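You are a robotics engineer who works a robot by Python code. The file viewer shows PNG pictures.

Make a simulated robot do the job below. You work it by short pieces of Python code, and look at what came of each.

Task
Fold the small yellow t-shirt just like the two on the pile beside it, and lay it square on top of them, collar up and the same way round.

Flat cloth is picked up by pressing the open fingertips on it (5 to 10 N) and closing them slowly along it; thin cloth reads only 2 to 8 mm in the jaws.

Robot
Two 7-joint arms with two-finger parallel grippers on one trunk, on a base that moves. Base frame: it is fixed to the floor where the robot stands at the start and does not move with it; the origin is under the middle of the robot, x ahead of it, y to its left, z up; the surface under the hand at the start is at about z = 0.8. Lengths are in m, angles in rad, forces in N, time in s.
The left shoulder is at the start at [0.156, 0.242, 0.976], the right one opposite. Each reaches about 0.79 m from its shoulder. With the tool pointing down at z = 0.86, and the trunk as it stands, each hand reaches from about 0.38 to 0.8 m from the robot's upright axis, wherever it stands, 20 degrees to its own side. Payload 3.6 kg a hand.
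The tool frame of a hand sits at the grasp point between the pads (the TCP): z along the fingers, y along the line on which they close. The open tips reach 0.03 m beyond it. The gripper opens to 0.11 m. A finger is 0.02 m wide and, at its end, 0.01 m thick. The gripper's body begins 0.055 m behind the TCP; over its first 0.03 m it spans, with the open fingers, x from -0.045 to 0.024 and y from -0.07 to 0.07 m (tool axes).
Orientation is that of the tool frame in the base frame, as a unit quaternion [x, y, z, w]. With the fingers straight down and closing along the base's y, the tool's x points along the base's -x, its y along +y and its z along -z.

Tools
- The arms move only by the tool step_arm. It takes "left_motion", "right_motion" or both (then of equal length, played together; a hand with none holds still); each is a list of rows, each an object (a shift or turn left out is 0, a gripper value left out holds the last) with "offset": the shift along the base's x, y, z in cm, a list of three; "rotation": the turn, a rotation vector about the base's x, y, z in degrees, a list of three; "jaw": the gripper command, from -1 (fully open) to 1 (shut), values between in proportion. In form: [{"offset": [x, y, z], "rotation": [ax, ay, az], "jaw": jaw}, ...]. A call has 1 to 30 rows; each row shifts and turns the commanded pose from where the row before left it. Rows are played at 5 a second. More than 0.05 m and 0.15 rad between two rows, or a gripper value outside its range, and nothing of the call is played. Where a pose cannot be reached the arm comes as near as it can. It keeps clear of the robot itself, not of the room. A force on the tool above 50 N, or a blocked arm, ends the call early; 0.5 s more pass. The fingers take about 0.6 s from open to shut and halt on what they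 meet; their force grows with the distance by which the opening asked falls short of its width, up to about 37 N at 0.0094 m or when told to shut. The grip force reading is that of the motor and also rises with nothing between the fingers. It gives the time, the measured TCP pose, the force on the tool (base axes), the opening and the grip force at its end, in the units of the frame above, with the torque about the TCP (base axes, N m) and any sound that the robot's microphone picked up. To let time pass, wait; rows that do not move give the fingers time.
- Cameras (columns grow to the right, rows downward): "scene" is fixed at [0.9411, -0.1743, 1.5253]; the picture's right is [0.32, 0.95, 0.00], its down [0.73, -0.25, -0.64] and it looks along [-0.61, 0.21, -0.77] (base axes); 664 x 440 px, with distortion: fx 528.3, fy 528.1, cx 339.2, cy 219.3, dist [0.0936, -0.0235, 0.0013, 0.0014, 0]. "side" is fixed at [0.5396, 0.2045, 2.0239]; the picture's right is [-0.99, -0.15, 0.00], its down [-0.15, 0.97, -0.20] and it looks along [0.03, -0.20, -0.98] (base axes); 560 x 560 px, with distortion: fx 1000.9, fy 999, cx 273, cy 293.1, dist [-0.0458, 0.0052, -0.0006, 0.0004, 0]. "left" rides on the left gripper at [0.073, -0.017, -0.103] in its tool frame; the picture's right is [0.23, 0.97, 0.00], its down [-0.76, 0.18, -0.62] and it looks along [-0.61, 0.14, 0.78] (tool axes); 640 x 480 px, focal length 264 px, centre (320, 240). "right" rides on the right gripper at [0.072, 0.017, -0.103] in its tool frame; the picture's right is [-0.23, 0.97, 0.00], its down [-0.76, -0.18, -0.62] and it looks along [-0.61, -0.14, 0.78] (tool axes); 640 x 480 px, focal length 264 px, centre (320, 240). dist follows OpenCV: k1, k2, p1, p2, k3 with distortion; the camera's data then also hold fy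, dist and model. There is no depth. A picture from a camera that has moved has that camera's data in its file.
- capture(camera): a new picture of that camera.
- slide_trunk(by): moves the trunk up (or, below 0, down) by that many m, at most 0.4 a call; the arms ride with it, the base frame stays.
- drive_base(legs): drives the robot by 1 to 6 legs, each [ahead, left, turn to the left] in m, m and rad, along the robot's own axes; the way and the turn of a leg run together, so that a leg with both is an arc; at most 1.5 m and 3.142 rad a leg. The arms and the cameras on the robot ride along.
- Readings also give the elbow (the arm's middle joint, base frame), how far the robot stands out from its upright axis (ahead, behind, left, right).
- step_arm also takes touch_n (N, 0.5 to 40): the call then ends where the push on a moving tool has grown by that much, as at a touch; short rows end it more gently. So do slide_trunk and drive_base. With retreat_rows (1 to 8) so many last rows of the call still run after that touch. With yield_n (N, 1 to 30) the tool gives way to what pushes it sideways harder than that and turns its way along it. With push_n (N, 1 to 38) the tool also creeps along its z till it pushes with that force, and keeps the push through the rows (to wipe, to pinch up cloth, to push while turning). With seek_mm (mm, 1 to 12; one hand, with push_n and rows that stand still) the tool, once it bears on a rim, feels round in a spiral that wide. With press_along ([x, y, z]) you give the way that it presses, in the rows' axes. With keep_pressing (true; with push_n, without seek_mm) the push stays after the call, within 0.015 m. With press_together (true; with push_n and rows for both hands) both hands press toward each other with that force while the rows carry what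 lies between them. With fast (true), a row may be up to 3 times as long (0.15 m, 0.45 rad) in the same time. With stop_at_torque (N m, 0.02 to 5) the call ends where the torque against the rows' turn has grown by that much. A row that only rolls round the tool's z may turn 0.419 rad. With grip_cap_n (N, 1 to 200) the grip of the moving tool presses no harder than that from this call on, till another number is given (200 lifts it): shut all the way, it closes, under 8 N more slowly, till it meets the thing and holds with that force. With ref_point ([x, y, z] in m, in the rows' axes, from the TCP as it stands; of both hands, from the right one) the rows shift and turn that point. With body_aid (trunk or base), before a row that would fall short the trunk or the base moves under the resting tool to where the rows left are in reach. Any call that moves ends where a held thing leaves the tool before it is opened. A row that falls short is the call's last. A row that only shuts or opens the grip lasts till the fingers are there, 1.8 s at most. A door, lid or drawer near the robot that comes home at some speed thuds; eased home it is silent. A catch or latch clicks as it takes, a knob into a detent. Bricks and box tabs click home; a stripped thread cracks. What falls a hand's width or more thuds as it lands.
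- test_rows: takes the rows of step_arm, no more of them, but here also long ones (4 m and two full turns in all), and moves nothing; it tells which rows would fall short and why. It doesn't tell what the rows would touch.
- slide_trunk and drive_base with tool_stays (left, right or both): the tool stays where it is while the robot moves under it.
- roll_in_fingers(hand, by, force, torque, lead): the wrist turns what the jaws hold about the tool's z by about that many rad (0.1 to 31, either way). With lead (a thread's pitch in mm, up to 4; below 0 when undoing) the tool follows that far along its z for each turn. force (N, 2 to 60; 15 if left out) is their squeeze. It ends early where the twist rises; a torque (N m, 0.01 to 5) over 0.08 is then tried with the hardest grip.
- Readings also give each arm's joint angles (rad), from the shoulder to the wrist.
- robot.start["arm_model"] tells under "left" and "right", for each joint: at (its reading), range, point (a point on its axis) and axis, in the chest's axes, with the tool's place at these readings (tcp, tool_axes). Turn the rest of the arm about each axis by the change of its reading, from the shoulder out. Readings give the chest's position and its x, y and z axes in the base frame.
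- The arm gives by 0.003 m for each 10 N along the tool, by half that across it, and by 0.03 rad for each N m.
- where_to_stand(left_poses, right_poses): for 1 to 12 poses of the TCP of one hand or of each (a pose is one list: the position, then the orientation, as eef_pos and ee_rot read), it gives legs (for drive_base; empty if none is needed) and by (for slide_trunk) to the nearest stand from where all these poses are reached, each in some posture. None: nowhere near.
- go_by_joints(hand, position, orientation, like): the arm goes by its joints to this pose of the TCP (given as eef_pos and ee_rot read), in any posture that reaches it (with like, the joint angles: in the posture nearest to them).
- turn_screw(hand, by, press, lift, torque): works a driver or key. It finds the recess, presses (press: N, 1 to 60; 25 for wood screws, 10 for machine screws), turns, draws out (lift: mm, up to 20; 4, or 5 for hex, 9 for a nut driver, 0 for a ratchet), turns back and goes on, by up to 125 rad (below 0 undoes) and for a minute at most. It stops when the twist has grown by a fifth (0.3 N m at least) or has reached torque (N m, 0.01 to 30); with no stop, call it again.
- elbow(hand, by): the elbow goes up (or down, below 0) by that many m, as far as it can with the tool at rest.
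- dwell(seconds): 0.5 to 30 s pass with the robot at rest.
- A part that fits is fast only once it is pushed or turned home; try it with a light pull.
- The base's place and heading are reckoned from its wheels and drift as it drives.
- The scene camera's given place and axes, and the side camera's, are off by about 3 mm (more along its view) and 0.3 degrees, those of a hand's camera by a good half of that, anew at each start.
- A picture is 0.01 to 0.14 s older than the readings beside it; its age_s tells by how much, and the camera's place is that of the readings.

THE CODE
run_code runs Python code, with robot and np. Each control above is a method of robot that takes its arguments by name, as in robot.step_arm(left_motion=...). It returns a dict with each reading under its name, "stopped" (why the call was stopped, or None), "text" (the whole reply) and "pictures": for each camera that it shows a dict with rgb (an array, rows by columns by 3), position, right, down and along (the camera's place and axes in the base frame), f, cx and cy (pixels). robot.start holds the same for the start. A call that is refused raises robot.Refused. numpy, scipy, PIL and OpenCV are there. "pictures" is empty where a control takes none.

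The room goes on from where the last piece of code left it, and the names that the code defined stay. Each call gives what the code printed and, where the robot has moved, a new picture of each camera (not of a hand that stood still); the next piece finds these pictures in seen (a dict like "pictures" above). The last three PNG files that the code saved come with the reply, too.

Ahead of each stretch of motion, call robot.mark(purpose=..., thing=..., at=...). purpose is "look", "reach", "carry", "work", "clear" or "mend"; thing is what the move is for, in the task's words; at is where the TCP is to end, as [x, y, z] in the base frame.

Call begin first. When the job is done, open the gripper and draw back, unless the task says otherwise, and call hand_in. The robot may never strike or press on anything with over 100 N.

Request:
begin()

```text
The code runs in /workdir/runs/start0.
t: 0.0
left_eef_pos: [0.4216, 0.1814, 1.1388]
left_ee_rot: [-0.005, 1.0, -0.003, 0.002]
left_force: [0.0, 0.0, 0.0]
left_torque: [0.0, 0.0, 0.0]
left_opening: 0.1099
left_grasp_force: 0.0
left_joint angles: [2.958, 0.663, -1.66, 1.676, -1.749, 2.585, -3.018]
left_elbow: [0.3019, 0.4111, 1.1959]
right_eef_pos: [0.3809, -0.1469, 1.1083]
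right_ee_rot: [-0.003, 1.0, -0.003, -0.002]
right_force: [0.0, 0.0, 0.0]
right_torque: [0.0, 0.0, 0.0]
right_opening: 0.1099
right_grasp_force: 0.0
right_joint angles: [2.747, 0.628, -1.344, 1.864, -1.737, 2.571, -2.691]
right_elbow: [0.3419, -0.4021, 1.17]
trunk travel left (down, up): [-0.097, 0.666]
robot x, y, heading: [0.0034, 0.0006, 0.004]
stands out: [0.47, 0.27, 0.48, 0.47]
chest position: [0.1385, -0.0002, 0.983]
chest axes: [[0.9235, 0.0, -0.3836], [0.0, 1.0, 0.0], [0.3836, 0.0, 0.9235]]
at 0 s; pictures: scene, right, left, side
```

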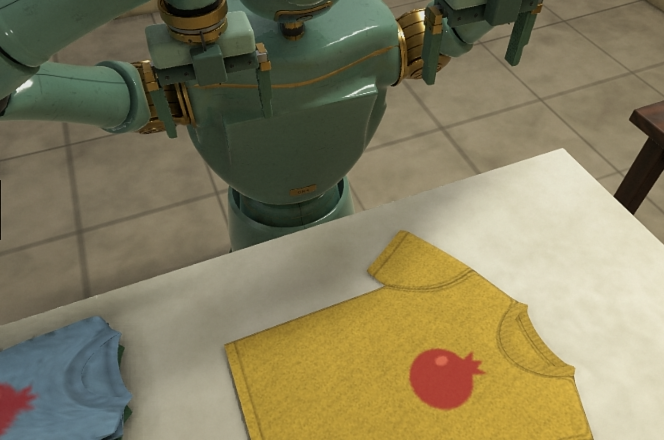

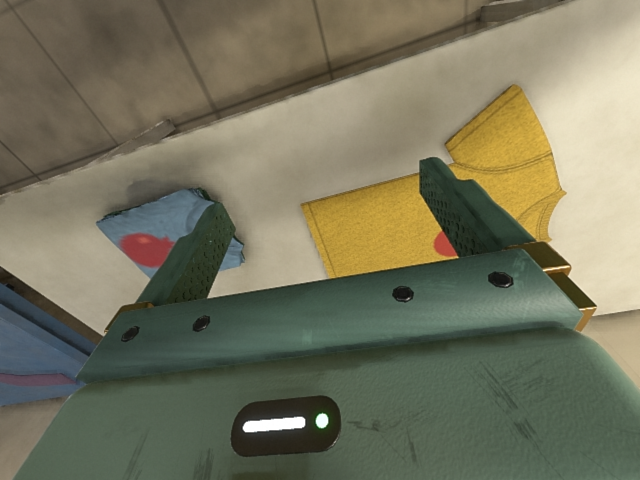

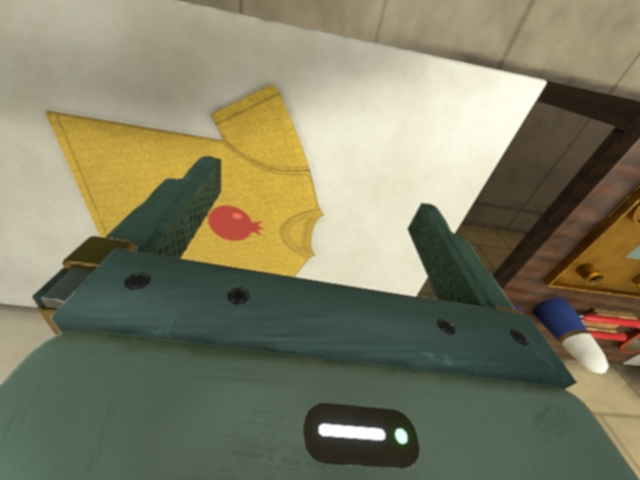

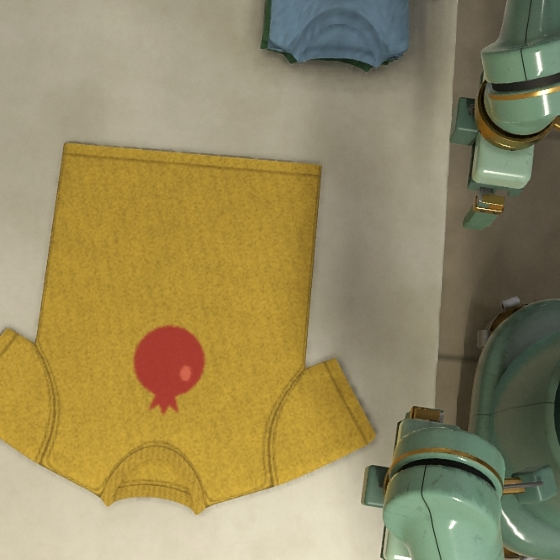

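```python
import cv2, json
from PIL import Image
S=robot.start
print(S.keys())
for k,p in S['pictures'].items():
    print(k,{a:(b if a!='rgb' else b.shape) for a,b in p.items()})
def up(rgb,box,s,name):
    x0,y0,x1,y1=box
    im=cv2.resize(np.ascontiguousarray(rgb[y0:y1,x0:x1]),None,fx=s,fy=s,interpolation=cv2.INTER_CUBIC)
    Image.fromarray(im).save(name)
P=S['pictures']
up(P['right']['rgb'],(80,160,280,300),5,'a.png')
up(P['scene']['rgb'],(0,290,180,440),5,'b.png')
up(P['side']['rgb'],(240,0,440,100),5,'c.png')
print(S['arm_model'])
```

```text
dict_keys(['stopped', 'text', 't', 'left_eef_pos', 'left_ee_rot', 'left_force', 'left_torque', 'left_opening', 'left_grasp_force', 'left_joint angles', 'left_elbow', 'right_eef_pos', 'right_ee_rot', 'right_force', 'right_torque', 'right_opening', 'right_grasp_force', 'right_joint angles', 'right_elbow', 'trunk travel left (down, up)', 'robot x, y, heading', 'stands out', 'chest position', 'chest axes', 'pictures', 'arm_model'])
scene {'position': array([ 0.9411, -0.1743,  1.5253]), 'right': array([0.3235, 0.9462, 0.    ]), 'down': array([ 0.7256, -0.2481, -0.6418]), 'along': array([-0.6073,  0.2076, -0.7668]), 'f': 528.3, 'cx': 339.2, 'cy': 219.3, 'fy': 528.1, 'dist': array([ 0.0936, -0.0235,  0.0013,  0.0014,  0.    ]), 'model': 'radial', 'age_s': 0.114, 'rgb': (440, 664, 3)}
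right {'position': array([ 0.3082, -0.1306,  1.2119]), 'right': array([ 0.2243,  0.9745, -0.0084]), 'down': array([ 0.7643, -0.1705,  0.6219]), 'along': array([ 0.6046, -0.1459, -0.7831]), 'f': 263.9, 'cx': 320.0, 'cy': 240.0, 'age_s': 0.105, 'rgb': (480, 640, 3)}
left {'position': array([0.3478, 0.1637, 1.2416]), 'right': array([-0.2349,  0.972 , -0.0085]), 'down': array([0.7572, 0.1885, 0.6254]), 'along': array([ 0.6095,  0.1405, -0.7803]), 'f': 263.9, 'cx': 320.0, 'cy': 240.0, 'age_s': 0.124, 'rgb': (480, 640, 3)}
side {'position': array([0.5396, 0.2045, 2.0239]), 'right': array([-0.9882, -0.1532,  0.    ]), 'down': array([-0.1499,  0.9673, -0.2044]), 'along': array([ 0.0313, -0.202 , -0.9789]), 'f': 1000.9, 'cx': 273.0, 'cy': 293.1, 'fy': 999.0, 'dist': array([-0.0458,  0.0052, -0.0006,  0.0004,  0.    ]), 'model': 'radial', 'age_s': 0.099, 'rgb': (560, 560, 3)}
{'left': {'at': [2.95851, 0.66235, -1.65998, 1.67604, -1.7483, 2.58483, -3.01698], 'range': [[-1.15192, 2.96706], [-0.40143, 2.56563], [-2.56563, 2.56563], [0.03491, 2.51327], [-2.86234, 2.86234], [-2.86234, 2.86234], [-3.00197, 3.00197]], 'point': [[0.0192, 0.1737, 0.0001], [0.0192, 0.2417, 0.0001], [0.0326, 0.2993, 0.0727], [0.0697, 0.4107, 0.2591], [0.0913, 0.3482, 0.3296], [0.127, 0.1826, 0.4278], [0.1484, 0.1822, 0.3771]], 'axis': [[0.0, -1.0, 0.0], [-0.9834, 0.0, 0.1814], [-0.1431, -0.615, -0.7754], [0.9695, 0.0703, -0.2346], [-0.1827, 0.8456, -0.5016], [-0.1005, 0.8632, 0.4947], [-0.3878, 0.006, 0.9217]], 'slides': [False, False, False, False, False, False, False], 'tcp': [0.2007, 0.1814, 0.2527], 'tool_axes': [[-0.9217, -0.0098, -0.3877], [-0.0067, 0.9999, -0.0093], [0.3878, -0.006, -0.9217]]}, 'right': {'at': [2.74697, 0.62867, -1.34338, 1.86401, -1.73678, 2.57087, -2.6913], 'range': [[-1.15192, 2.96706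], [-0.40143, 2.56563], [-2.56563, 2.56563], [0.03491, 2.51327], [-2.86234, 2.86234], [-2.86234, 2.86234], [-3.00197, 3.00197]], 'point': [[0.0192, -0.1737, 0.0001], [0.0192, -0.2417, 0.0001], [0.0483, -0.2968, 0.07], [0.1164, -0.4022, 0.251], [0.118, -0.3268, 0.3115], [0.1026, -0.1458, 0.3846], [0.1235, -0.1461, 0.3338]], 'axis': [[0.0, -1.0, 0.0], [0.9234, 0.0, -0.3838], [0.3104, -0.588, 0.7469], [-0.9505, -0.1823, 0.2515], [-0.0785, 0.9243, 0.3734], [-0.16, 0.7747, -0.6118], [0.3805, -0.0061, -0.9248]], 'slides': [False, False, False, False, False, False, False], 'tcp': [0.1749, -0.1469, 0.2089], 'tool_axes': [[-0.9248, -0.0049, -0.3805], [-0.0022, 1.0, -0.0075], [0.3805, -0.0061, -0.9248]]}}
at 0 s; pictures: a.png, b.png, c.png
```

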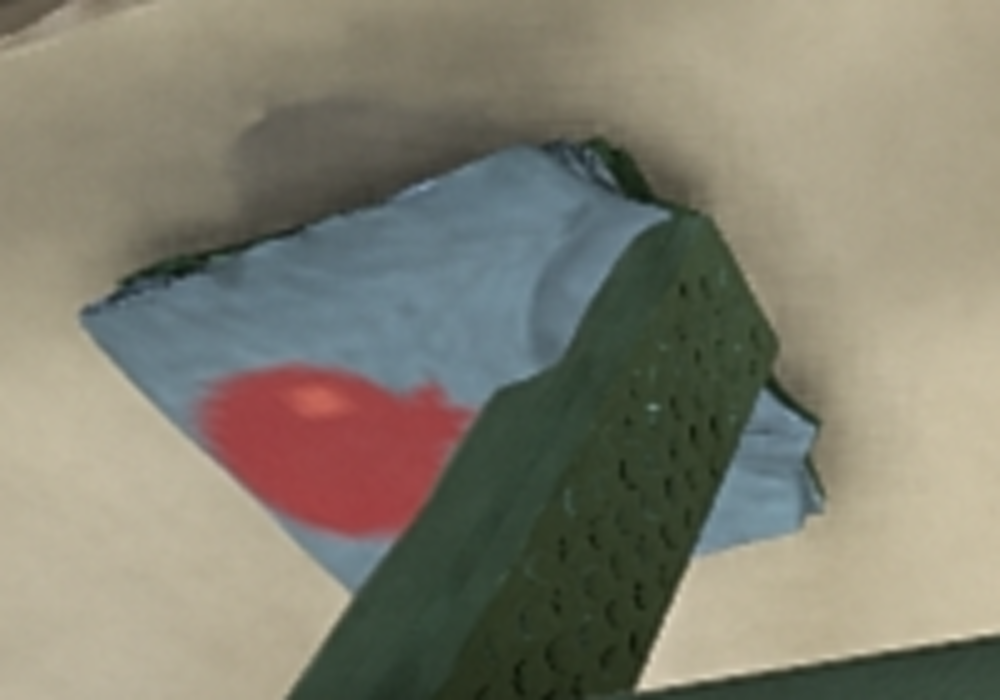

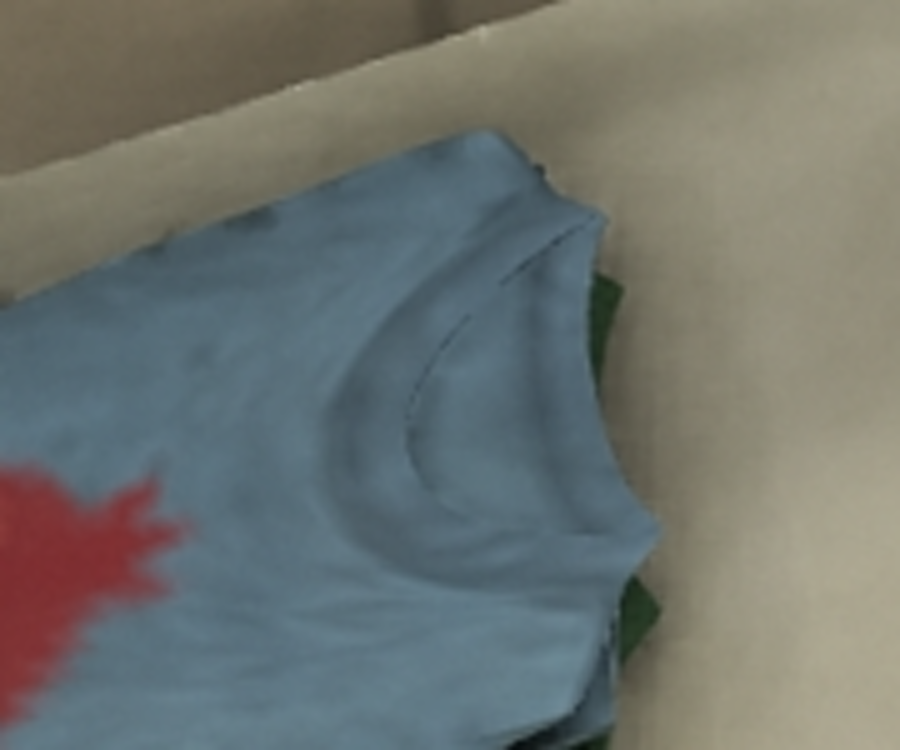

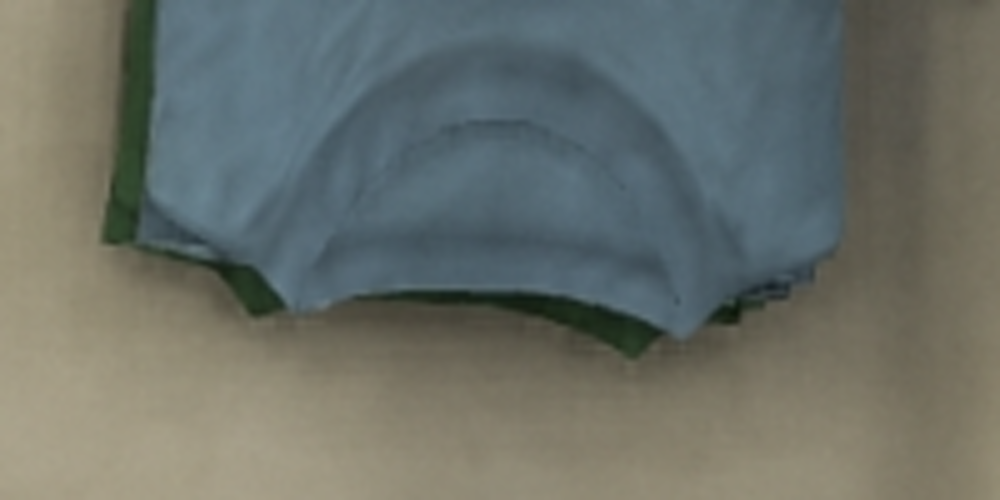

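```python
def Kd(p):
    K=np.array([[p['f'],0,p['cx']],[0,p.get('fy',p['f']),p['cy']],[0,0,1.]])
    d=np.array(p.get('dist',np.zeros(5)),float)
    R=np.array([p['right'],p['down'],p['along']])
    return K,d,R
def proj(p,X):
    K,d,R=Kd(p)
    X=np.atleast_2d(np.array(X,float))
    c=(X-p['position'])@R.T
    z=np.maximum(c[:,2],1e-6)
    x=c[:,0]/z;y=c[:,1]/z
    r2=x*x+y*y
    k=1+d[0]*r2+d[1]*r2**2+d[4]*r2**3
    xd=x*k+2*d[2]*x*y+d[3]*(r2+2*x*x); yd=y*k+d[2]*(r2+2*y*y)+2*d[3]*x*y
    uv=np.stack([K[0,0]*xd+K[0,2],K[1,1]*yd+K[1,2]],1)
    if np.any(d!=0): uv[r2>1.2]=-1000
    uv[c[:,2]<=0]=-1000
    return uv
def ray(p,uv):
    K,d,R=Kd(p)
    n=cv2.undistortPoints(np.array([[uv]],float),K,d)[0,0]
    v=np.array([n[0],n[1],1.])@R
    return np.array(p['position']),v/np.linalg.norm(v)
def hit(p,uv,z):
    o,v=ray(p,uv); return o+v*(z-o[2])/v[2]
def tri(obs):
    A=np.zeros((3,3));b=np.zeros(3);rs=[]
    for p,uv in obs:
        o,v=ray(p,uv);M=np.eye(3)-np.outer(v,v);A+=M;b+=M@o;rs.append((o,M))
    X=np.linalg.solve(A,b)
    return X.round(4),[round(float(np.linalg.norm(M@(X-o))),4) for o,M in rs]
def ortho(p,z,xr=(0.28,0.95),yr=(-0.6,0.35),res=0.001,grid=0.05):
    # up = +x, left = +y
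    xs=np.arange(xr[1],xr[0],-res);ys=np.arange(yr[1],yr[0],-res)
    X,Y=np.meshgrid(xs,ys,indexing='ij')
    uv=proj(p,np.stack([X.ravel(),Y.ravel(),np.full(X.size,z)],1)).astype(np.float32)
    im=cv2.remap(np.ascontiguousarray(p['rgb']),uv[:,0].reshape(X.shape),uv[:,1].reshape(X.shape),cv2.INTER_CUBIC)
    if grid:
        ov=im.copy()
        for x in np.arange(np.ceil(xr[0]/grid)*grid,xr[1],grid):
            r=int(round((xr[1]-x)/res));cv2.line(ov,(0,r),(im.shape[1],r),(255,255,255),1);cv2.putText(im,'%.2f'%x,(2,r-2),0,0.4,(0,255,255),1);cv2.putText(ov,'%.2f'%x,(2,r-2),0,0.4,(0,255,255),1)
        for y in np.arange(np.ceil(yr[0]/grid)*grid,yr[1],grid):
            c=int(round((yr[1]-y)/res));cv2.line(ov,(c,0),(c,im.shape[0]),(255,255,255),1);cv2.putText(im,'%.2f'%y,(c+2,12),0,0.4,(0,255,255),1);cv2.putText(ov,'%.2f'%y,(c+2,12),0,0.4,(0,255,255),1)
        im=cv2.addWeighted(im,0.75,ov,0.25,0)
    return im
def sv(im,n): Image.fromarray(im).save(n)
print('hem near',tri([(P['side'],(321.5,165)),(P['scene'],(224,344)),(P['right'],(301,204)),(P['left'],(47,111))]))
print('sleeve near top',tri([(P['side'],(375,438)),(P['scene'],(403,230)),(P['right'],(516,83)),(P['left'],(274,83))]))
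print('sleeve near bot',tri([(P['side'],(336,357)),(P['scene'],(367,271)),(P['right'],(444,146)),(P['left'],(211,113))]))
print('collar near',tri([(P['side'],(199,514)),(P['scene'],(527,305)),(P['right'],(566,193)),(P['left'],(324,214))]))
print('pile collar near',tri([(P['side'],(376.5,68)),(P['scene'],(121,333))]))
print('pile collar far',tri([(P['side'],(298.5,62.5)),(P['scene'],(132,396)),(P['right'],(244,245))]))
sv(ortho(P['side'],0.8),'a.png');sv(ortho(P['right'],0.8),'b.png');sv(ortho(P['left'],0.8),'c.png')
```

```text
hem near (array([ 0.541 , -0.2211,  0.8043]), [0.0023, 0.0036, 0.0047, 0.0033])
sleeve near top (array([0.4254, 0.1131, 0.7996]), [0.004, 0.0071, 0.0046, 0.0036])
sleeve near bot (array([0.4881, 0.0226, 0.803 ]), [0.0029, 0.006, 0.0028, 0.0022])
collar near (array([0.6247, 0.2364, 0.7987]), [0.0034, 0.0059, 0.0049, 0.0024])
pile collar near (array([ 0.4925, -0.3506,  0.8347]), [0.0011, 0.0011])
pile collar far (array([ 0.5888, -0.346 ,  0.8263]), [0.0036, 0.0025, 0.0022])
at 0 s; pictures: a.png, b.png, c.png
```

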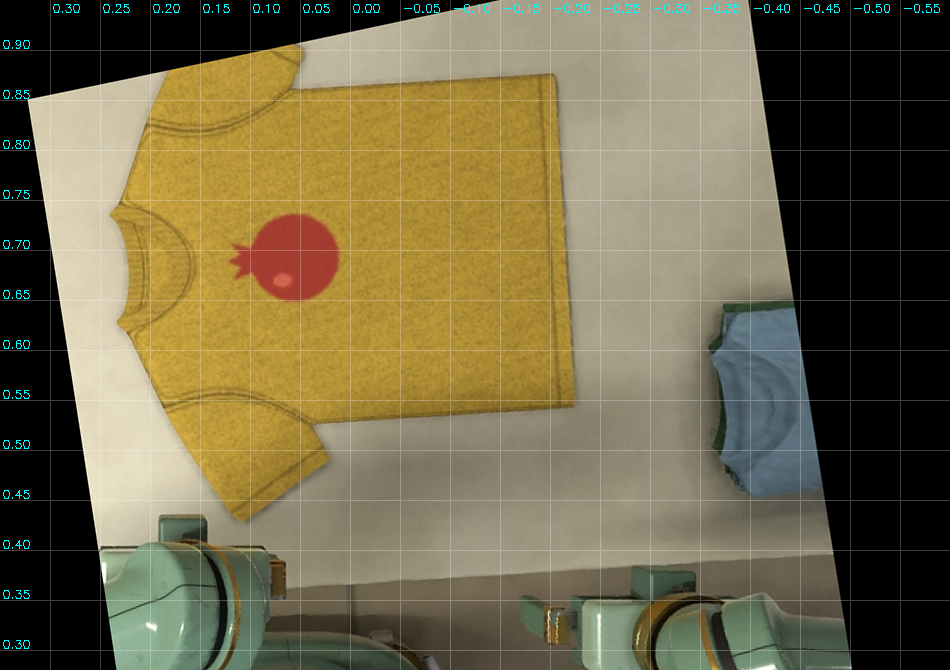

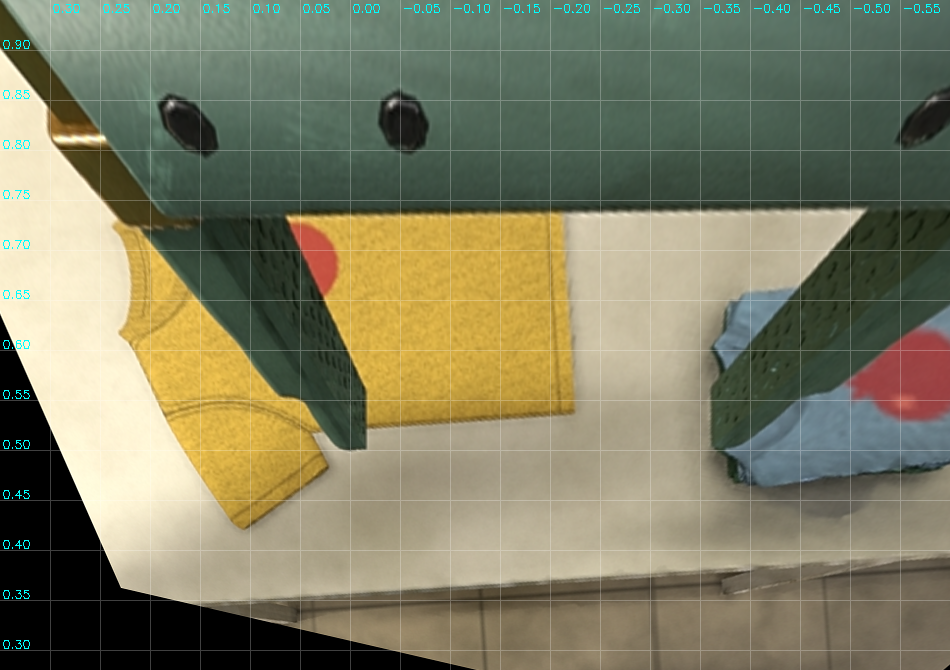

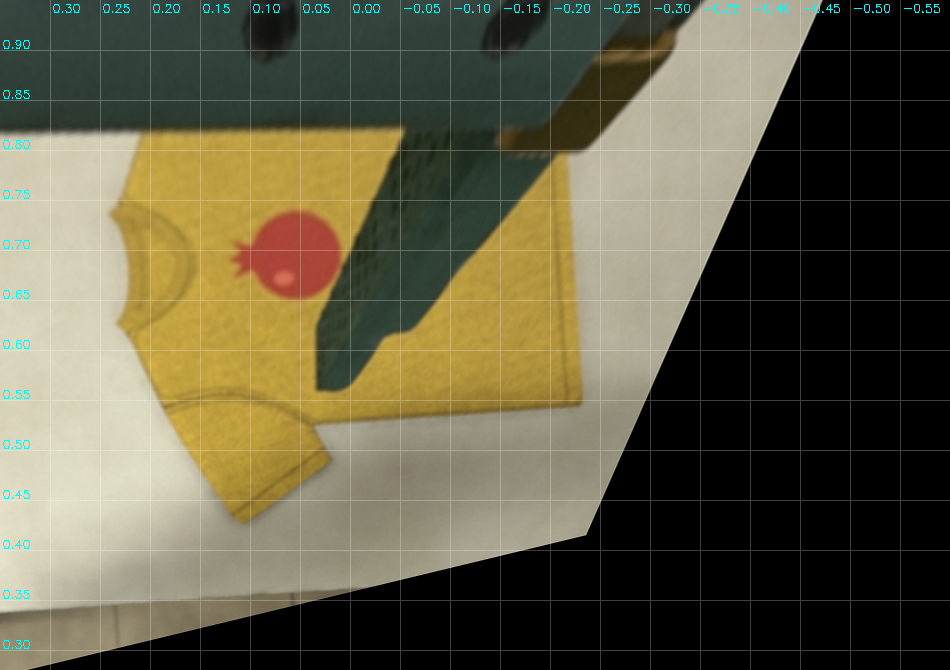

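```python
def cap(cam,n=6):
    ps=[robot.capture(camera=cam) for i in range(n)]
    p=ps[-1]
    ps=[q['pictures'][cam] if 'pictures' in q else q for q in ps]
    p=dict(ps[-1]); p['rgb']=np.mean([q['rgb'].astype(float) for q in ps],0).round().astype(np.uint8)
    return p
P0={c:cap(c) for c in ['side','scene','right','left']}
up(P0['side']['rgb'],(0,300,400,540),3,'a.png')
up(P0['scene']['rgb'],(200,210,620,440),3,'b.png')
a=ortho(P0['right'],0.828,(0.40,0.70),(-0.65,-0.3),0.0007)
b=ortho(P0['side'],0.828,(0.40,0.70),(-0.65,-0.3),0.0007)
c=ortho(P0['scene'],0.828,(0.40,0.70),(-0.65,-0.3),0.0007)
sv(np.hstack([a,b,c]),'c.png')
```

```text
at 0 s; pictures: a.png, b.png, c.png
```

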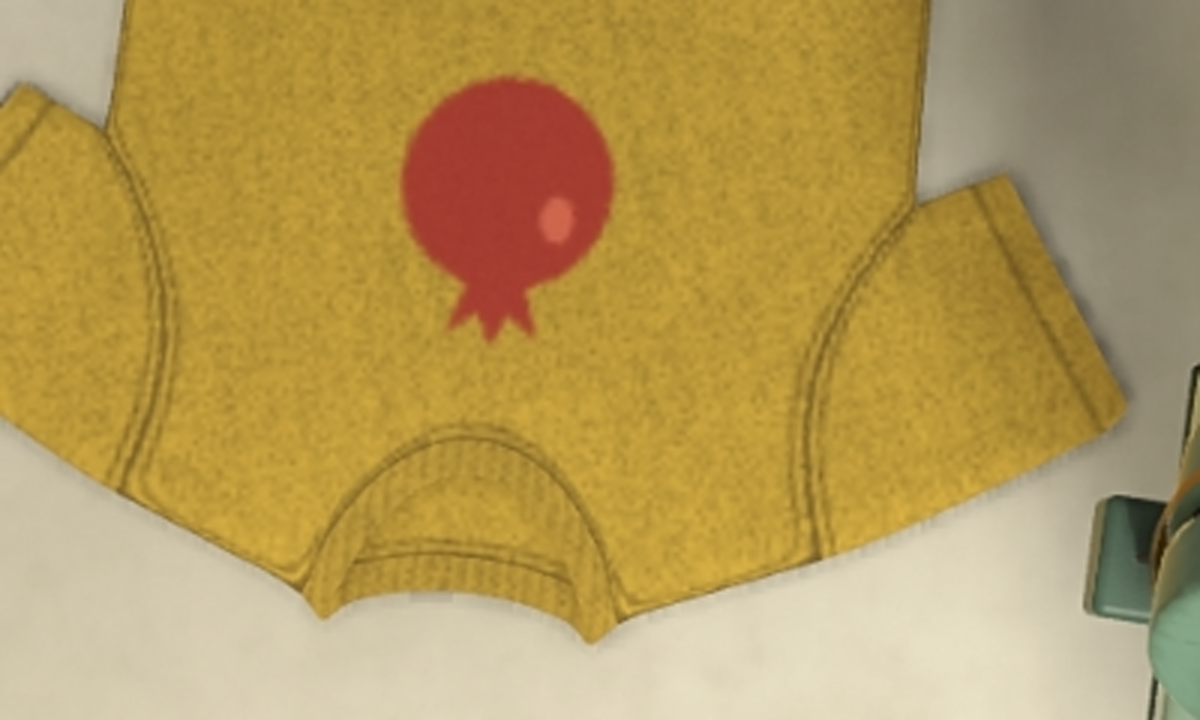

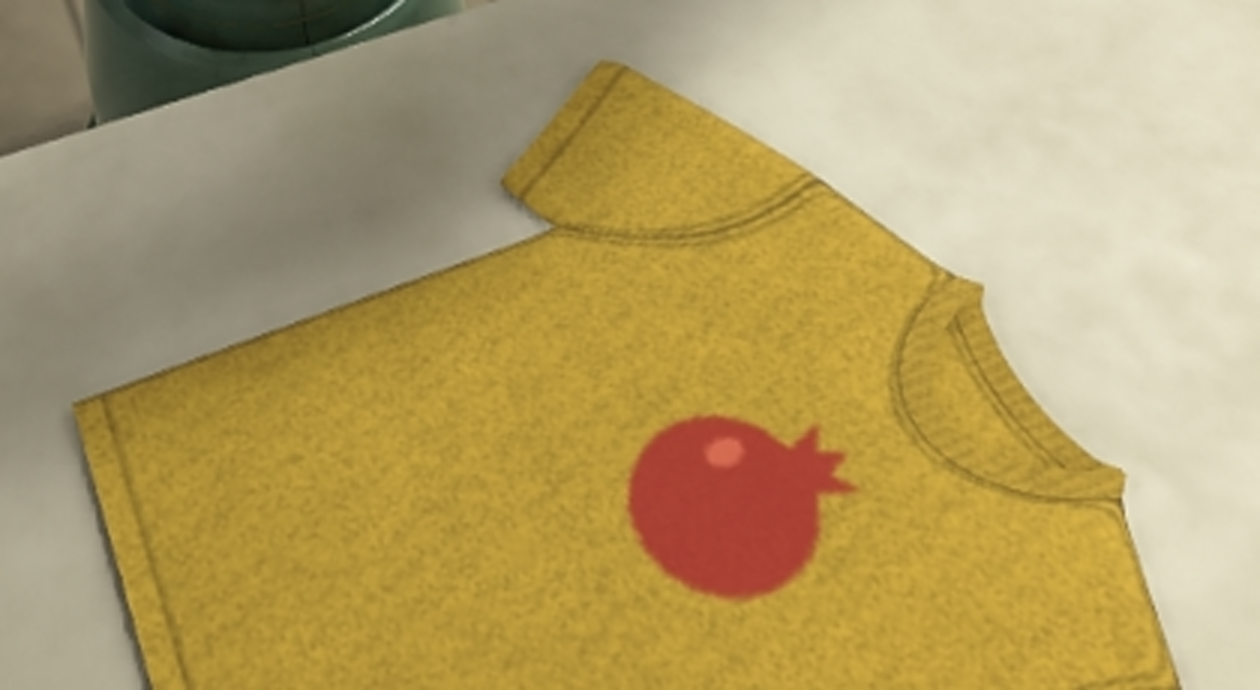

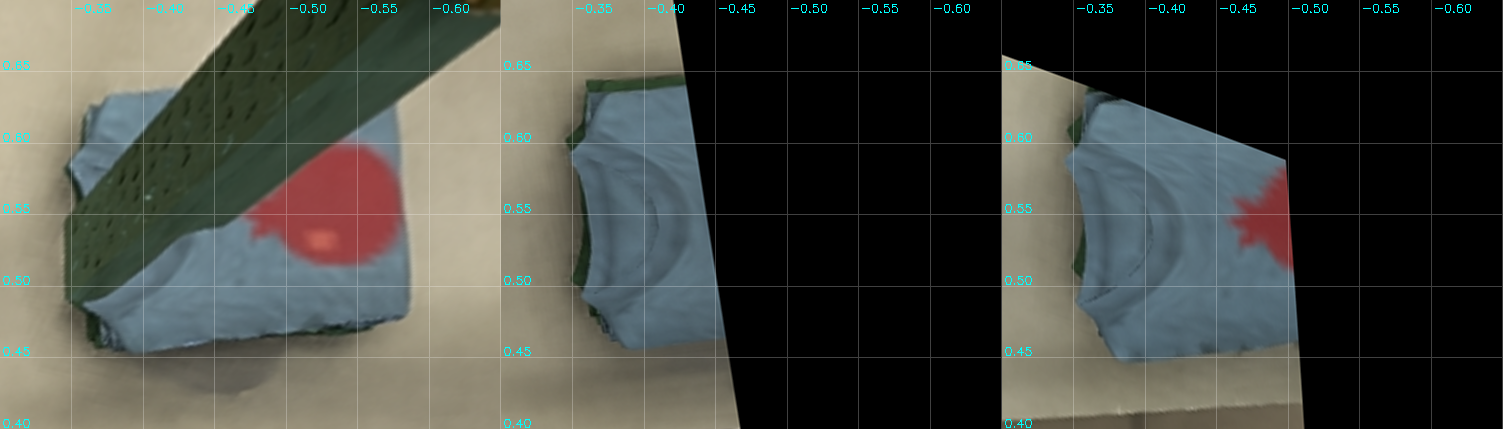

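```python
from scipy.spatial.transform import Rotation as Rot, Slerp
def ymask(rgb):
    h=cv2.cvtColor(rgb,cv2.COLOR_RGB2HSV)
    m=((h[...,1]>130)&(h[...,2]>60)&((h[...,0]<32)|(h[...,0]>170))).astype(np.uint8)
    return m
ZT=0.803
pts={'hemN':(321.5,165),'hemF':(64.5,141.5),'pitN':(305.5,369),'pitF':(35.7,343.5),'colN':(198.3,514.5),'colF':(108,505.7),'slN':(376,436),'slN2':(335.7,357.7),'shN':(273.5,486),'shF':(39.5,463),'print_lo':(170.5,325.5)}
W={k:hit(P0['side'],v,ZT) for k,v in pts.items()}
c0=(W['colN']+W['colF'])/2; h0=(W['hemN']+W['hemF'])/2
a=(h0-c0);Ls=np.linalg.norm(a);a/=Ls;n=np.array([-a[1],a[0],0])
print(c0,h0,Ls,a,n,np.degrees(np.arctan2(n[1],n[0])))
for k,v in W.items(): print(k,v.round(4),'u %.4f v %.4f'%((v-c0)@n,(v-c0)@a))
def Rtool(yaw,tiltvec=(0,0,0)):
    R0=Rot.from_matrix(np.diag([-1.,1,-1]))
    return Rot.from_rotvec(np.radians(tiltvec))*Rot.from_euler('z',yaw,degrees=True)*R0
def rows_from(p0,R0,path):
    rows=[];p=np.array(p0,float);R=R0
    for q,Q,j in path:
        r={'offset':[float(x) for x in (np.array(q)-p)*100],'rotation':[float(x) for x in np.degrees((Q*R.inv()).as_rotvec())]}
        if j is not None: r['jaw']=float(np.clip(j,-1,1))
        rows.append(r);p=np.array(q,float);R=Q
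    return rows
def pose(r,h): return np.array(r[h+'_eef_pos']),Rot.from_quat(r[h+'_ee_rot'])
def jaw(w): return 1-w/0.055
yaw0=np.degrees(np.arctan2(n[1],n[0]))
gL=c0-0.089*n+0.056*a; gR=c0-0.089*n+(Ls-0.024)*a
print(gL,gR)
cur=S
def way(g,yaw):
    out=[]
    def add(dx,z,t): out.append((np.array([g[0],g[1],0])+dx*n+np.array([0,0,z]),Rtool(yaw,a*t),None))
    add(0,0.87,0);add(0,0.83,0);add(-0.02,1.0,0);add(-0.11,1.19,0);add(0.06,1.0,0);add(-0.03,0.93,20);add(-0.12,0.84,38)
    return out
print(Rtool(90,a*38).as_matrix())
t=robot.test_rows(left_motion=rows_from(*pose(cur,'left'),way(gL,yaw0+90)),right_motion=rows_from(*pose(cur,'right'),way(gR,yaw0-90)))
print(t)
```

```text
[0.67968315 0.23701035 0.803     ] [ 0.70913639 -0.21350823  0.803     ] 0.45148033142390215 [ 0.06523704 -0.9978698   0.        ] [0.9978698  0.06523704 0.        ] 3.740463660160915
hemN [ 0.543  -0.2229  0.803 ] u -0.1664 v 0.4501
hemF [ 0.8753 -0.2041  0.803 ] u 0.1664 v 0.4529
pitN [0.5246 0.0407 0.803 ] u -0.1675 v 0.1858
pitF [0.8589 0.0606 0.803 ] u 0.1673 v 0.1877
colN [0.6254 0.2337 0.803 ] u -0.0544 v -0.0002
colF [0.734  0.2403 0.803 ] u 0.0544 v 0.0002
slN [0.4282 0.1086 0.803 ] u -0.2594 v 0.1117
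slN2 [0.49   0.0211 0.803 ] u -0.2034 v 0.2031
shN [0.5418 0.1866 0.803 ] u -0.1409 v 0.0413
shF [0.8253 0.2035 0.803 ] u 0.1431 v 0.0430
print_lo [0.6978 0.0126 0.803 ] u 0.0034 v 0.2251
[0.59452601 0.17532355 0.803     ] [ 0.61876029 -0.19536545  0.803     ]
[[ 0.01380009 -0.78891295  0.61434999]
 [-0.9990978   0.01380009  0.04016393]
 [-0.04016393 -0.61434999 -0.78801075]]
{'stopped': None, 'text': 'left hand would fall short: row 4, 7 (row 4: joint 1, 6 at its end (1 is at the shoulder); short by 0.007 m and 0.0 rad; the last pose is in reach with the trunk moved by 0.05 m; with body_aid the robot looks for a place from which the rows are in reach)\nright hand would fall short: row 4, 7 (row 4: joint 1, 6 at its end (1 is at the shoulder); short by 0.012 m and 0.0 rad; the last pose is in reach with the trunk moved by 0.05 m; with body_aid the robot looks for a place from which the rows are in reach)', 'left hand would fall short': 'row 4, 7 (row 4: joint 1, 6 at its end (1 is at the shoulder); short by 0.007 m and 0.0 rad; the last pose is in reach with the trunk moved by 0.05 m; with body_aid the robot looks for a place from which the rows are in reach)', 'right hand would fall short': 'row 4, 7 (row 4: joint 1, 6 at its end (1 is at the shoulder); short by 0.012 m and 0.0 rad; the last pose is in reach with the trunk moved by 0.05 m; with body_aid the robot looks for a place from which the rows are in reach)', 'pictures': {}}
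at 0 s; pictures: scene, side
```

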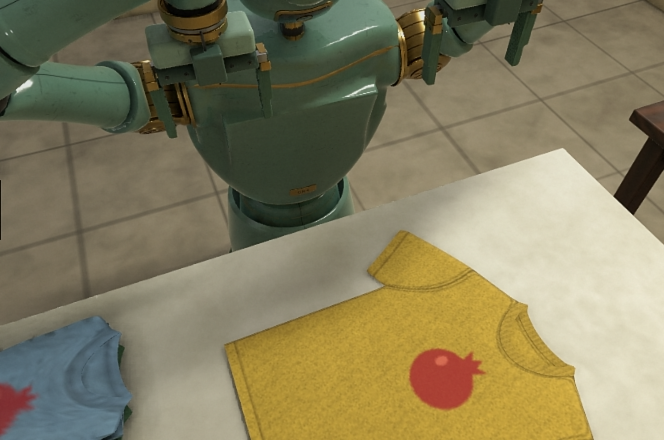

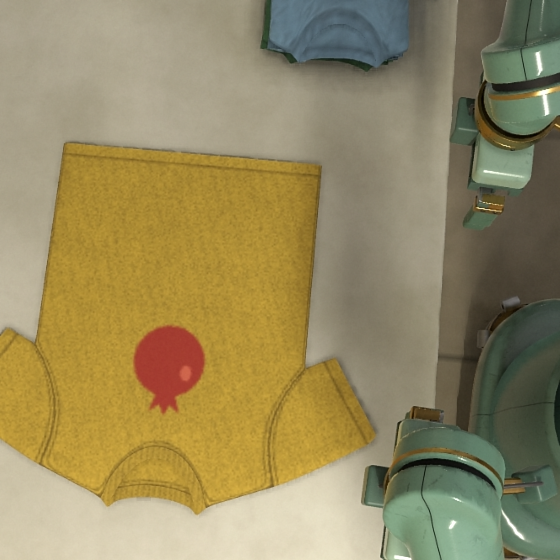

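```python
def way(g,yaw,spec):
    return [(np.array([g[0],g[1],0])+dx*n+np.array([0,0,z]),Rtool(yaw,a*t),None) for dx,z,t in spec]
for spec in [
 [(0,0.87,0),(0,0.83,0),(0,1.0,0),(-0.05,1.19,0),(0.11,1.0,0),(0.02,0.93,20),(-0.07,0.84,38)],
 [(0,0.87,0),(0,0.83,0),(0,1.0,10),(-0.06,1.19,20),(0.11,1.0,20),(0.02,0.93,25),(-0.07,0.84,30)],
 [(0,0.87,0),(0,0.83,0),(0,1.0,10),(-0.04,1.21,20),(0.13,1.0,20),(0.04,0.93,25),(-0.05,0.835,35),(-0.08,0.85,35)],
 [(0,0.87,0),(0,0.83,0),(0,1.0,10),(-0.02,1.21,20),(0.15,1.0,20),(0.06,0.93,25),(-0.03,0.835,38),(-0.06,0.86,38)],
 ]:
    t=robot.test_rows(left_motion=rows_from(*pose(cur,'left'),way(gL,yaw0+90,spec)),right_motion=rows_from(*pose(cur,'right'),way(gR,yaw0-90,spec)))
    print(t['text'],'\n')
```

```text
right hand would fall short: row 5 (row 5: the arm is stretched; short by 0.026 m and 0.0 rad; another posture of the arm reaches the last pose; with body_aid the robot looks for a place from which the rows are in reach) 

every row is in reach 

every row is in reach 

every row is in reach
at 0 s; pictures: scene, side
```

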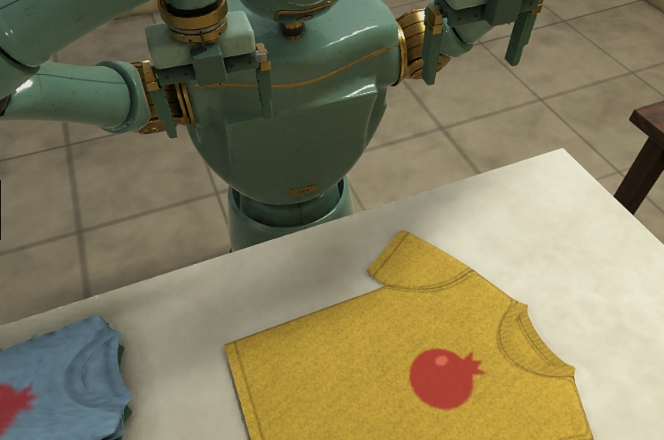

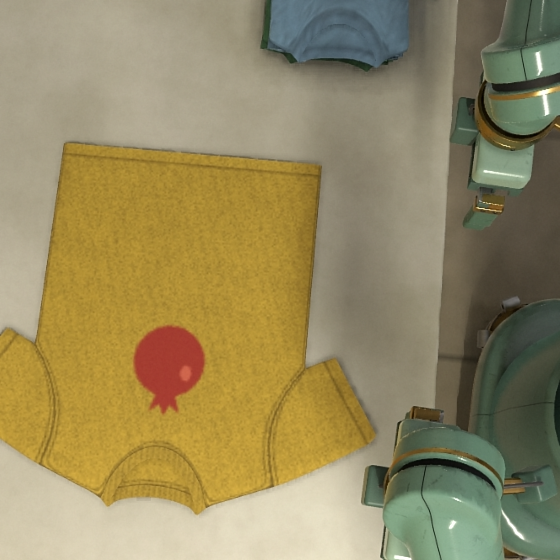

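```python
def ease(N):
    t=np.arange(1,N+1)/N
    return 0.5-0.5*np.cos(np.pi*t)
def line(p0,R0,p1,R1,N,j0=None,j1=None,bow=np.zeros(3)):
    out=[];dr=(R1*R0.inv()).as_rotvec()
    for s in ease(N):
        j=None if j1 is None else (j1 if j0 is None else j0+(j1-j0)*s)
        out.append((p0+(p1-p0)*s+bow*4*s*(1-s),Rot.from_rotvec(dr*s)*R0,j))
    return out
def show(r):
    print(r['stopped'], 't',r['t'])
    for h in ['left','right']:
        print(h,np.round(r[h+'_eef_pos'],4),np.round(r[h+'_ee_rot'],3),'F',r[h+'_force'],'open',r[h+'_opening'],'grip',r[h+'_grasp_force'],'q',r[h+'_joint angles'])
def go(L=None,R=None,test=False,**kw):
    global cur
    args={}
    if L is not None: args['left_motion']=rows_from(*pose(cur,'left'),L)
    if R is not None: args['right_motion']=rows_from(*pose(cur,'right'),R)
    if test: return robot.test_rows(**args)['text']
    r=robot.step_arm(**args,**kw); cur=r; return r
RL=Rtool(yaw0+90);RR=Rtool(yaw0-90)
hL=np.array([gL[0],gL[1],0.868]);hR=np.array([gR[0],gR[1],0.868])
L=line(*pose(cur,'left'),hL,RL,19,-1,jaw(0.06),np.array([0.02,0,0.02]))
R=line(*pose(cur,'right'),hR,RR,19,-1,jaw(0.06),np.array([0.02,0,0.02]))
tt=go(L,R,test=True);print(tt)
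if 'every row' in tt:
    robot.mark(purpose='reach',thing='small yellow t-shirt (shoulder and hem, on the near fold line)',at=[float(gL[0]),float(gL[1]),0.83])
    r=go(L,R);print(r['text'])
```

```text
every row is in reach
t: 5.0
left_eef_pos: [0.5935, 0.1756, 0.8691]
left_ee_rot: [0.73, -0.684, 0.002, 0.001]
left_force: [0.3, 0.2, 0.1]
left_torque: [-0.02, 0.03, 0.0]
left_opening: 0.0609
left_grasp_force: 0.1
left_joint angles: [2.147, 0.642, -1.56, 1.656, -2.108, 2.058, -1.176]
left_elbow: [0.4191, 0.4049, 1.0249]
right_eef_pos: [0.6185, -0.1956, 0.8691]
right_ee_rot: [0.683, 0.73, 0.0, 0.0]
right_force: [0.2, 0.0, 0.0]
right_torque: [0.0, 0.03, -0.01]
right_opening: 0.0609
right_grasp_force: 0.2
right_joint angles: [2.086, 0.635, -1.484, 1.541, -2.224, 2.15, -1.464]
right_elbow: [0.4219, -0.403, 1.011]
left joints allow a turn about the tool's z of: [1.92, -4.538]
right joints allow a turn about the tool's z of: [4.712, -1.571]
trunk travel left (down, up): [-0.097, 0.666]
robot x, y, heading: [0.0034, 0.0006, 0.004]
stands out: [0.68, 0.27, 0.47, 0.47]
chest position: [0.1385, -0.0002, 0.9833]
chest axes: [[0.9236, 0.0, -0.3833], [0.0, 1.0, 0.0], [0.3833, 0.0, 0.9236]]
at 5 s; pictures: scene, right, left, side
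```

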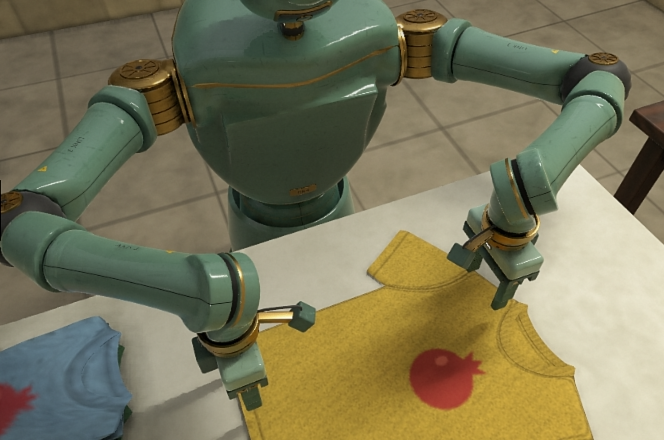

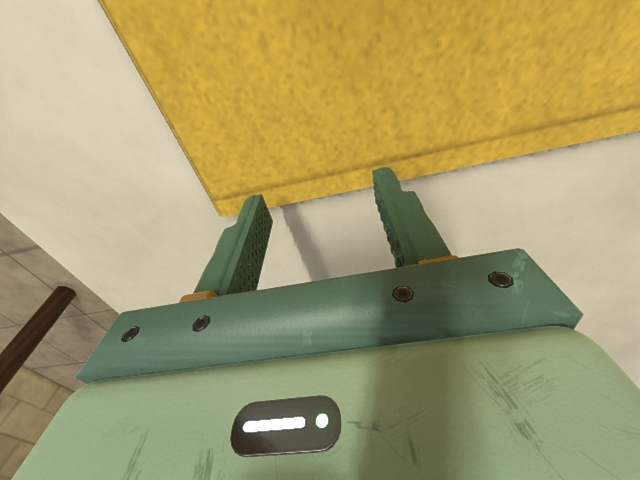

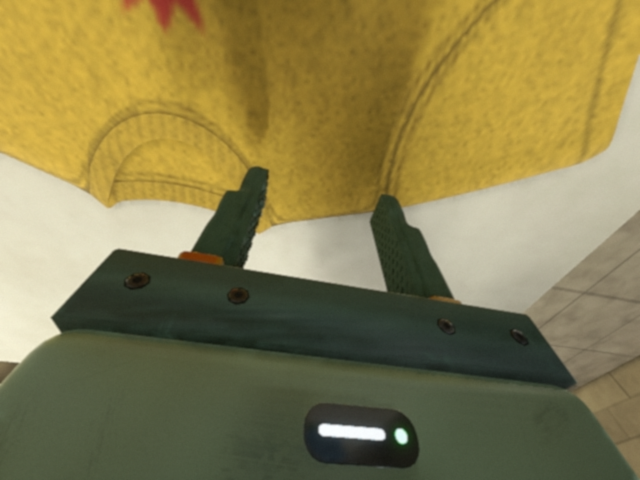

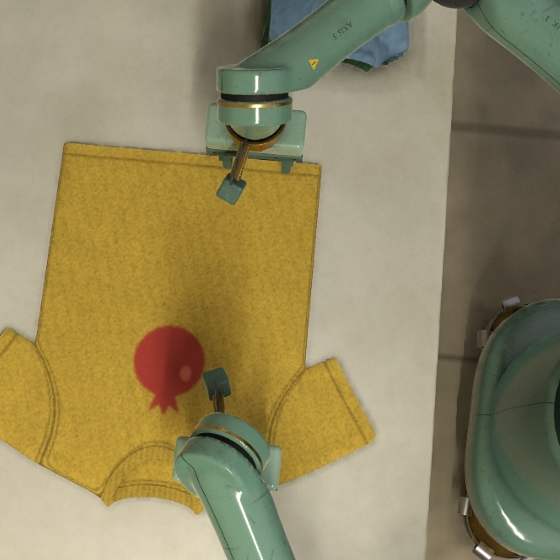

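```python
P1={c:cap(c) for c in ['side','scene','right','left']}
def marks(im,xr,yr,res,ptsl,col=(255,0,255)):
    for q in ptsl:
        cv2.drawMarker(im,(int(round((yr[1]-q[1])/res)),int(round((xr[1]-q[0])/res))),col,cv2.MARKER_CROSS,10,1)
    return im
xr=(0.45,0.8);res=0.0005
yr=(0.05,0.30);A=marks(ortho(P1['left'],ZT,xr,yr,res),xr,yr,res,[gL,gL+0.035*n,gL-0.035*n]+list(W.values()))
yr=(-0.30,-0.05);B=marks(ortho(P1['right'],ZT,xr,yr,res),xr,yr,res,[gR,gR+0.035*n,gR-0.035*n]+list(W.values()))
sv(np.hstack([A,B]),'a.png')
up(P1['right']['rgb'],(150,100,640,240),3,'b.png')
up(P1['left']['rgb'],(60,80,400,250),4,'c.png')
```

```text
at 5 s; pictures: a.png, b.png, c.png
```

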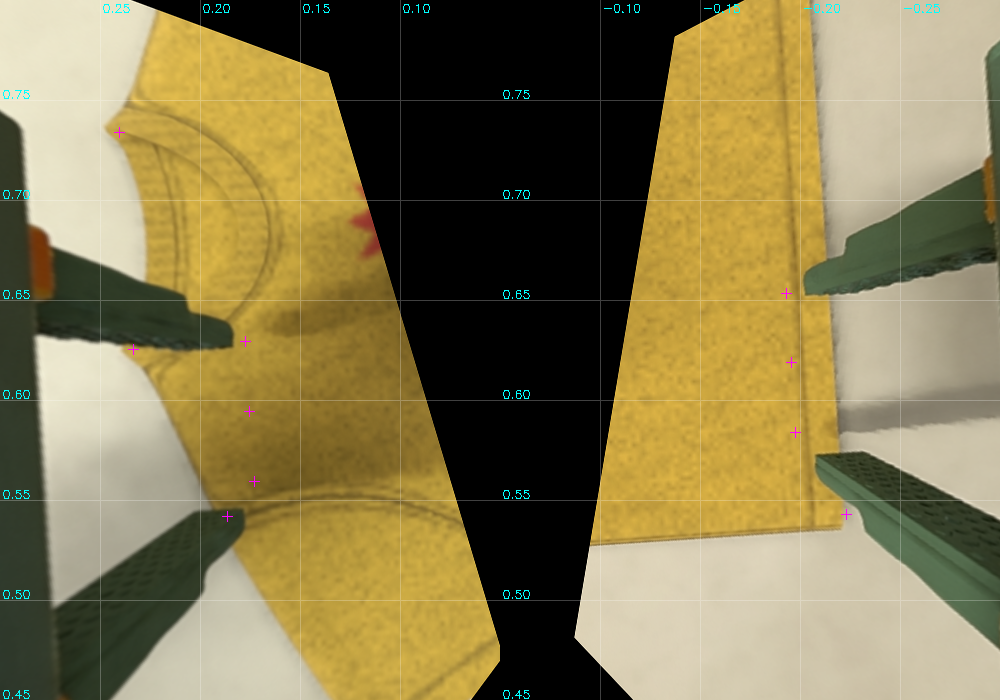

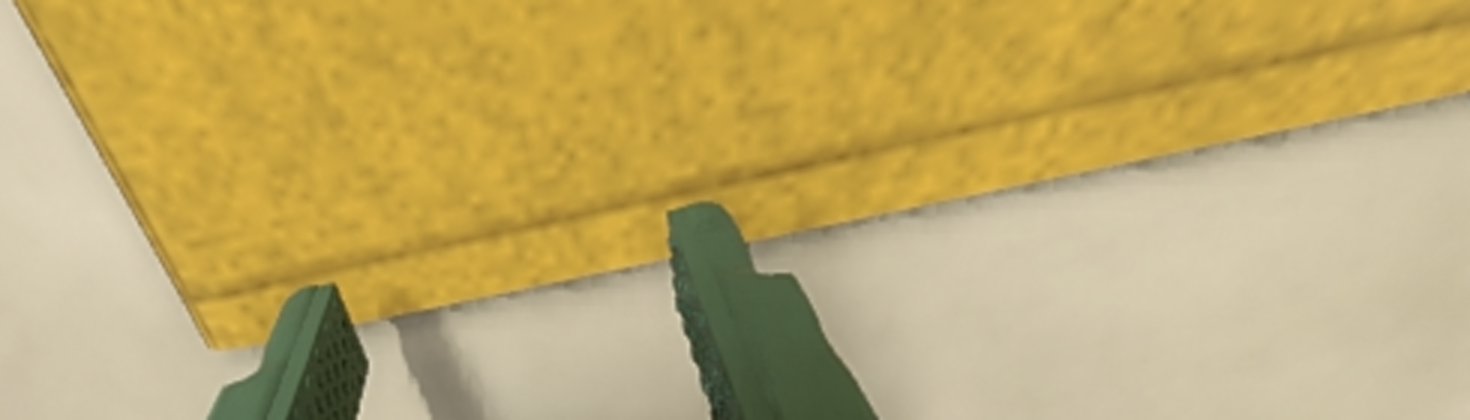

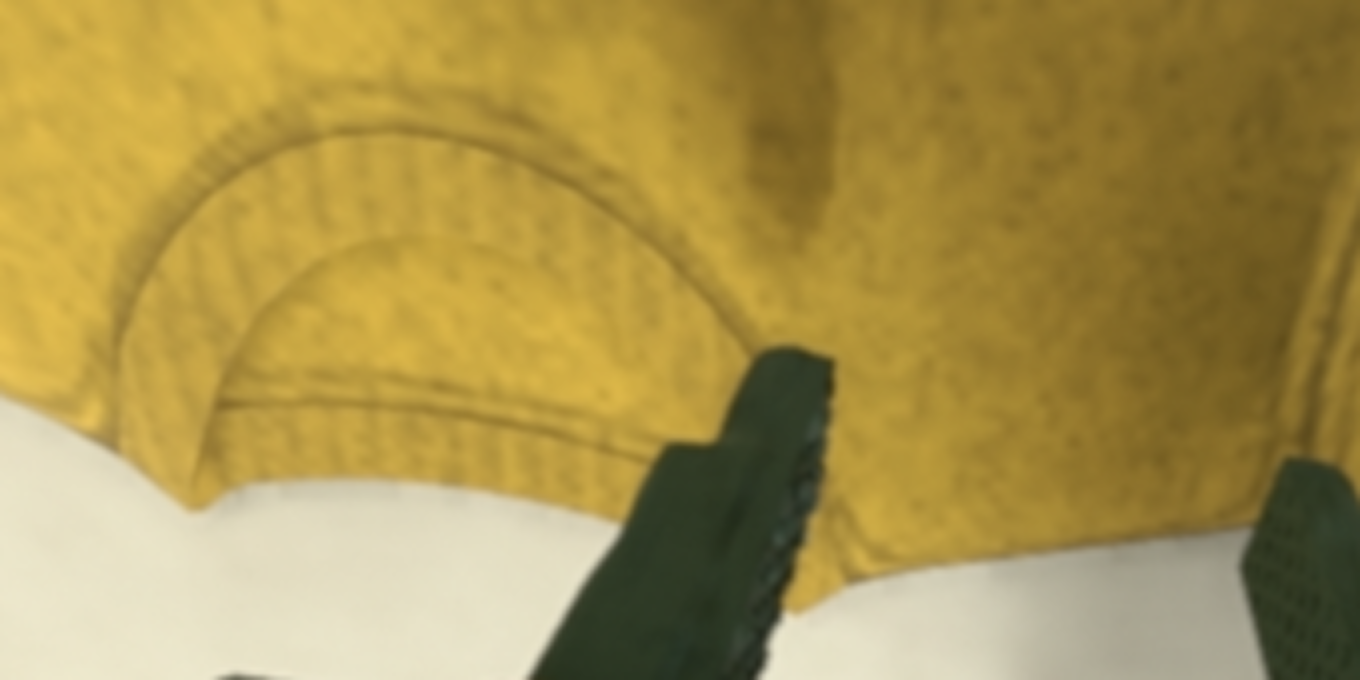

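```python
gL=gL+np.array([0.0005,0.006,0]); gR=gR+np.array([-0.0055,0.0,0])
L=line(*pose(cur,'left'),np.array([gL[0],gL[1],0.839]),RL,4)
R=line(*pose(cur,'right'),np.array([gR[0],gR[1],0.839]),RR,4)
r=go(L,R);show(r)
still=[{'offset':[0,0,0]} for i in range(5)]
r=robot.step_arm(left_motion=still,right_motion=still,push_n=7);cur=r;print(r['text'])
```

```text
None t 7.1
left [0.5948 0.1816 0.8387] [ 0.73  -0.683 -0.002 -0.001] F [0.0, -0.1, 0.0] open 0.0598 grip 0.1 q [2.087, 0.66, -1.574, 1.674, -2.129, 2.004, -1.152]
right [ 0.613  -0.195   0.8391] [ 0.684  0.73  -0.001 -0.001] F [0.2, -0.1, 0.2] open 0.0609 grip 0.0 q [2.018, 0.654, -1.48, 1.59, -2.236, 2.093, -1.408]
t: 8.2
left_eef_pos: [0.5948, 0.1808, 0.836]
left_ee_rot: [0.73, -0.684, 0.001, -0.003]
left_force: [0.7, 0.1, 7.7]
left_mean force: [0.65, -0.05, 4.7]
left_torque: [-0.02, -0.07, 0.0]
left_opening: 0.0598
left_grasp_force: 0.0
left_joint angles: [2.079, 0.66, -1.574, 1.677, -2.135, 1.993, -1.145]
left_elbow: [0.4191, 0.41, 1.0068]
right_eef_pos: [0.6125, -0.1951, 0.8357]
right_ee_rot: [0.683, 0.73, 0.0, -0.001]
right_force: [-0.3, -0.6, 6.7]
right_mean force: [0.4, -0.18, 4.77]
right_torque: [-0.03, 0.07, 0.01]
right_opening: 0.0605
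right_grasp_force: 0.1
right_joint angles: [2.009, 0.654, -1.48, 1.592, -2.238, 2.084, -1.403]
right_elbow: [0.4212, -0.4091, 0.9911]
left joints allow a turn about the tool's z of: [1.92, -4.538]
right joints allow a turn about the tool's z of: [4.712, -1.745]
trunk travel left (down, up): [-0.097, 0.666]
robot x, y, heading: [0.0034, 0.0006, 0.004]
stands out: [0.67, 0.27, 0.48, 0.48]
chest position: [0.1375, 0.0, 0.9835]
chest axes: [[0.9241, 0.0, -0.3822], [0.0001, 1.0, 0.0001], [0.3822, -0.0001, 0.9241]]
at 8 s; pictures: scene, right, left, side
```

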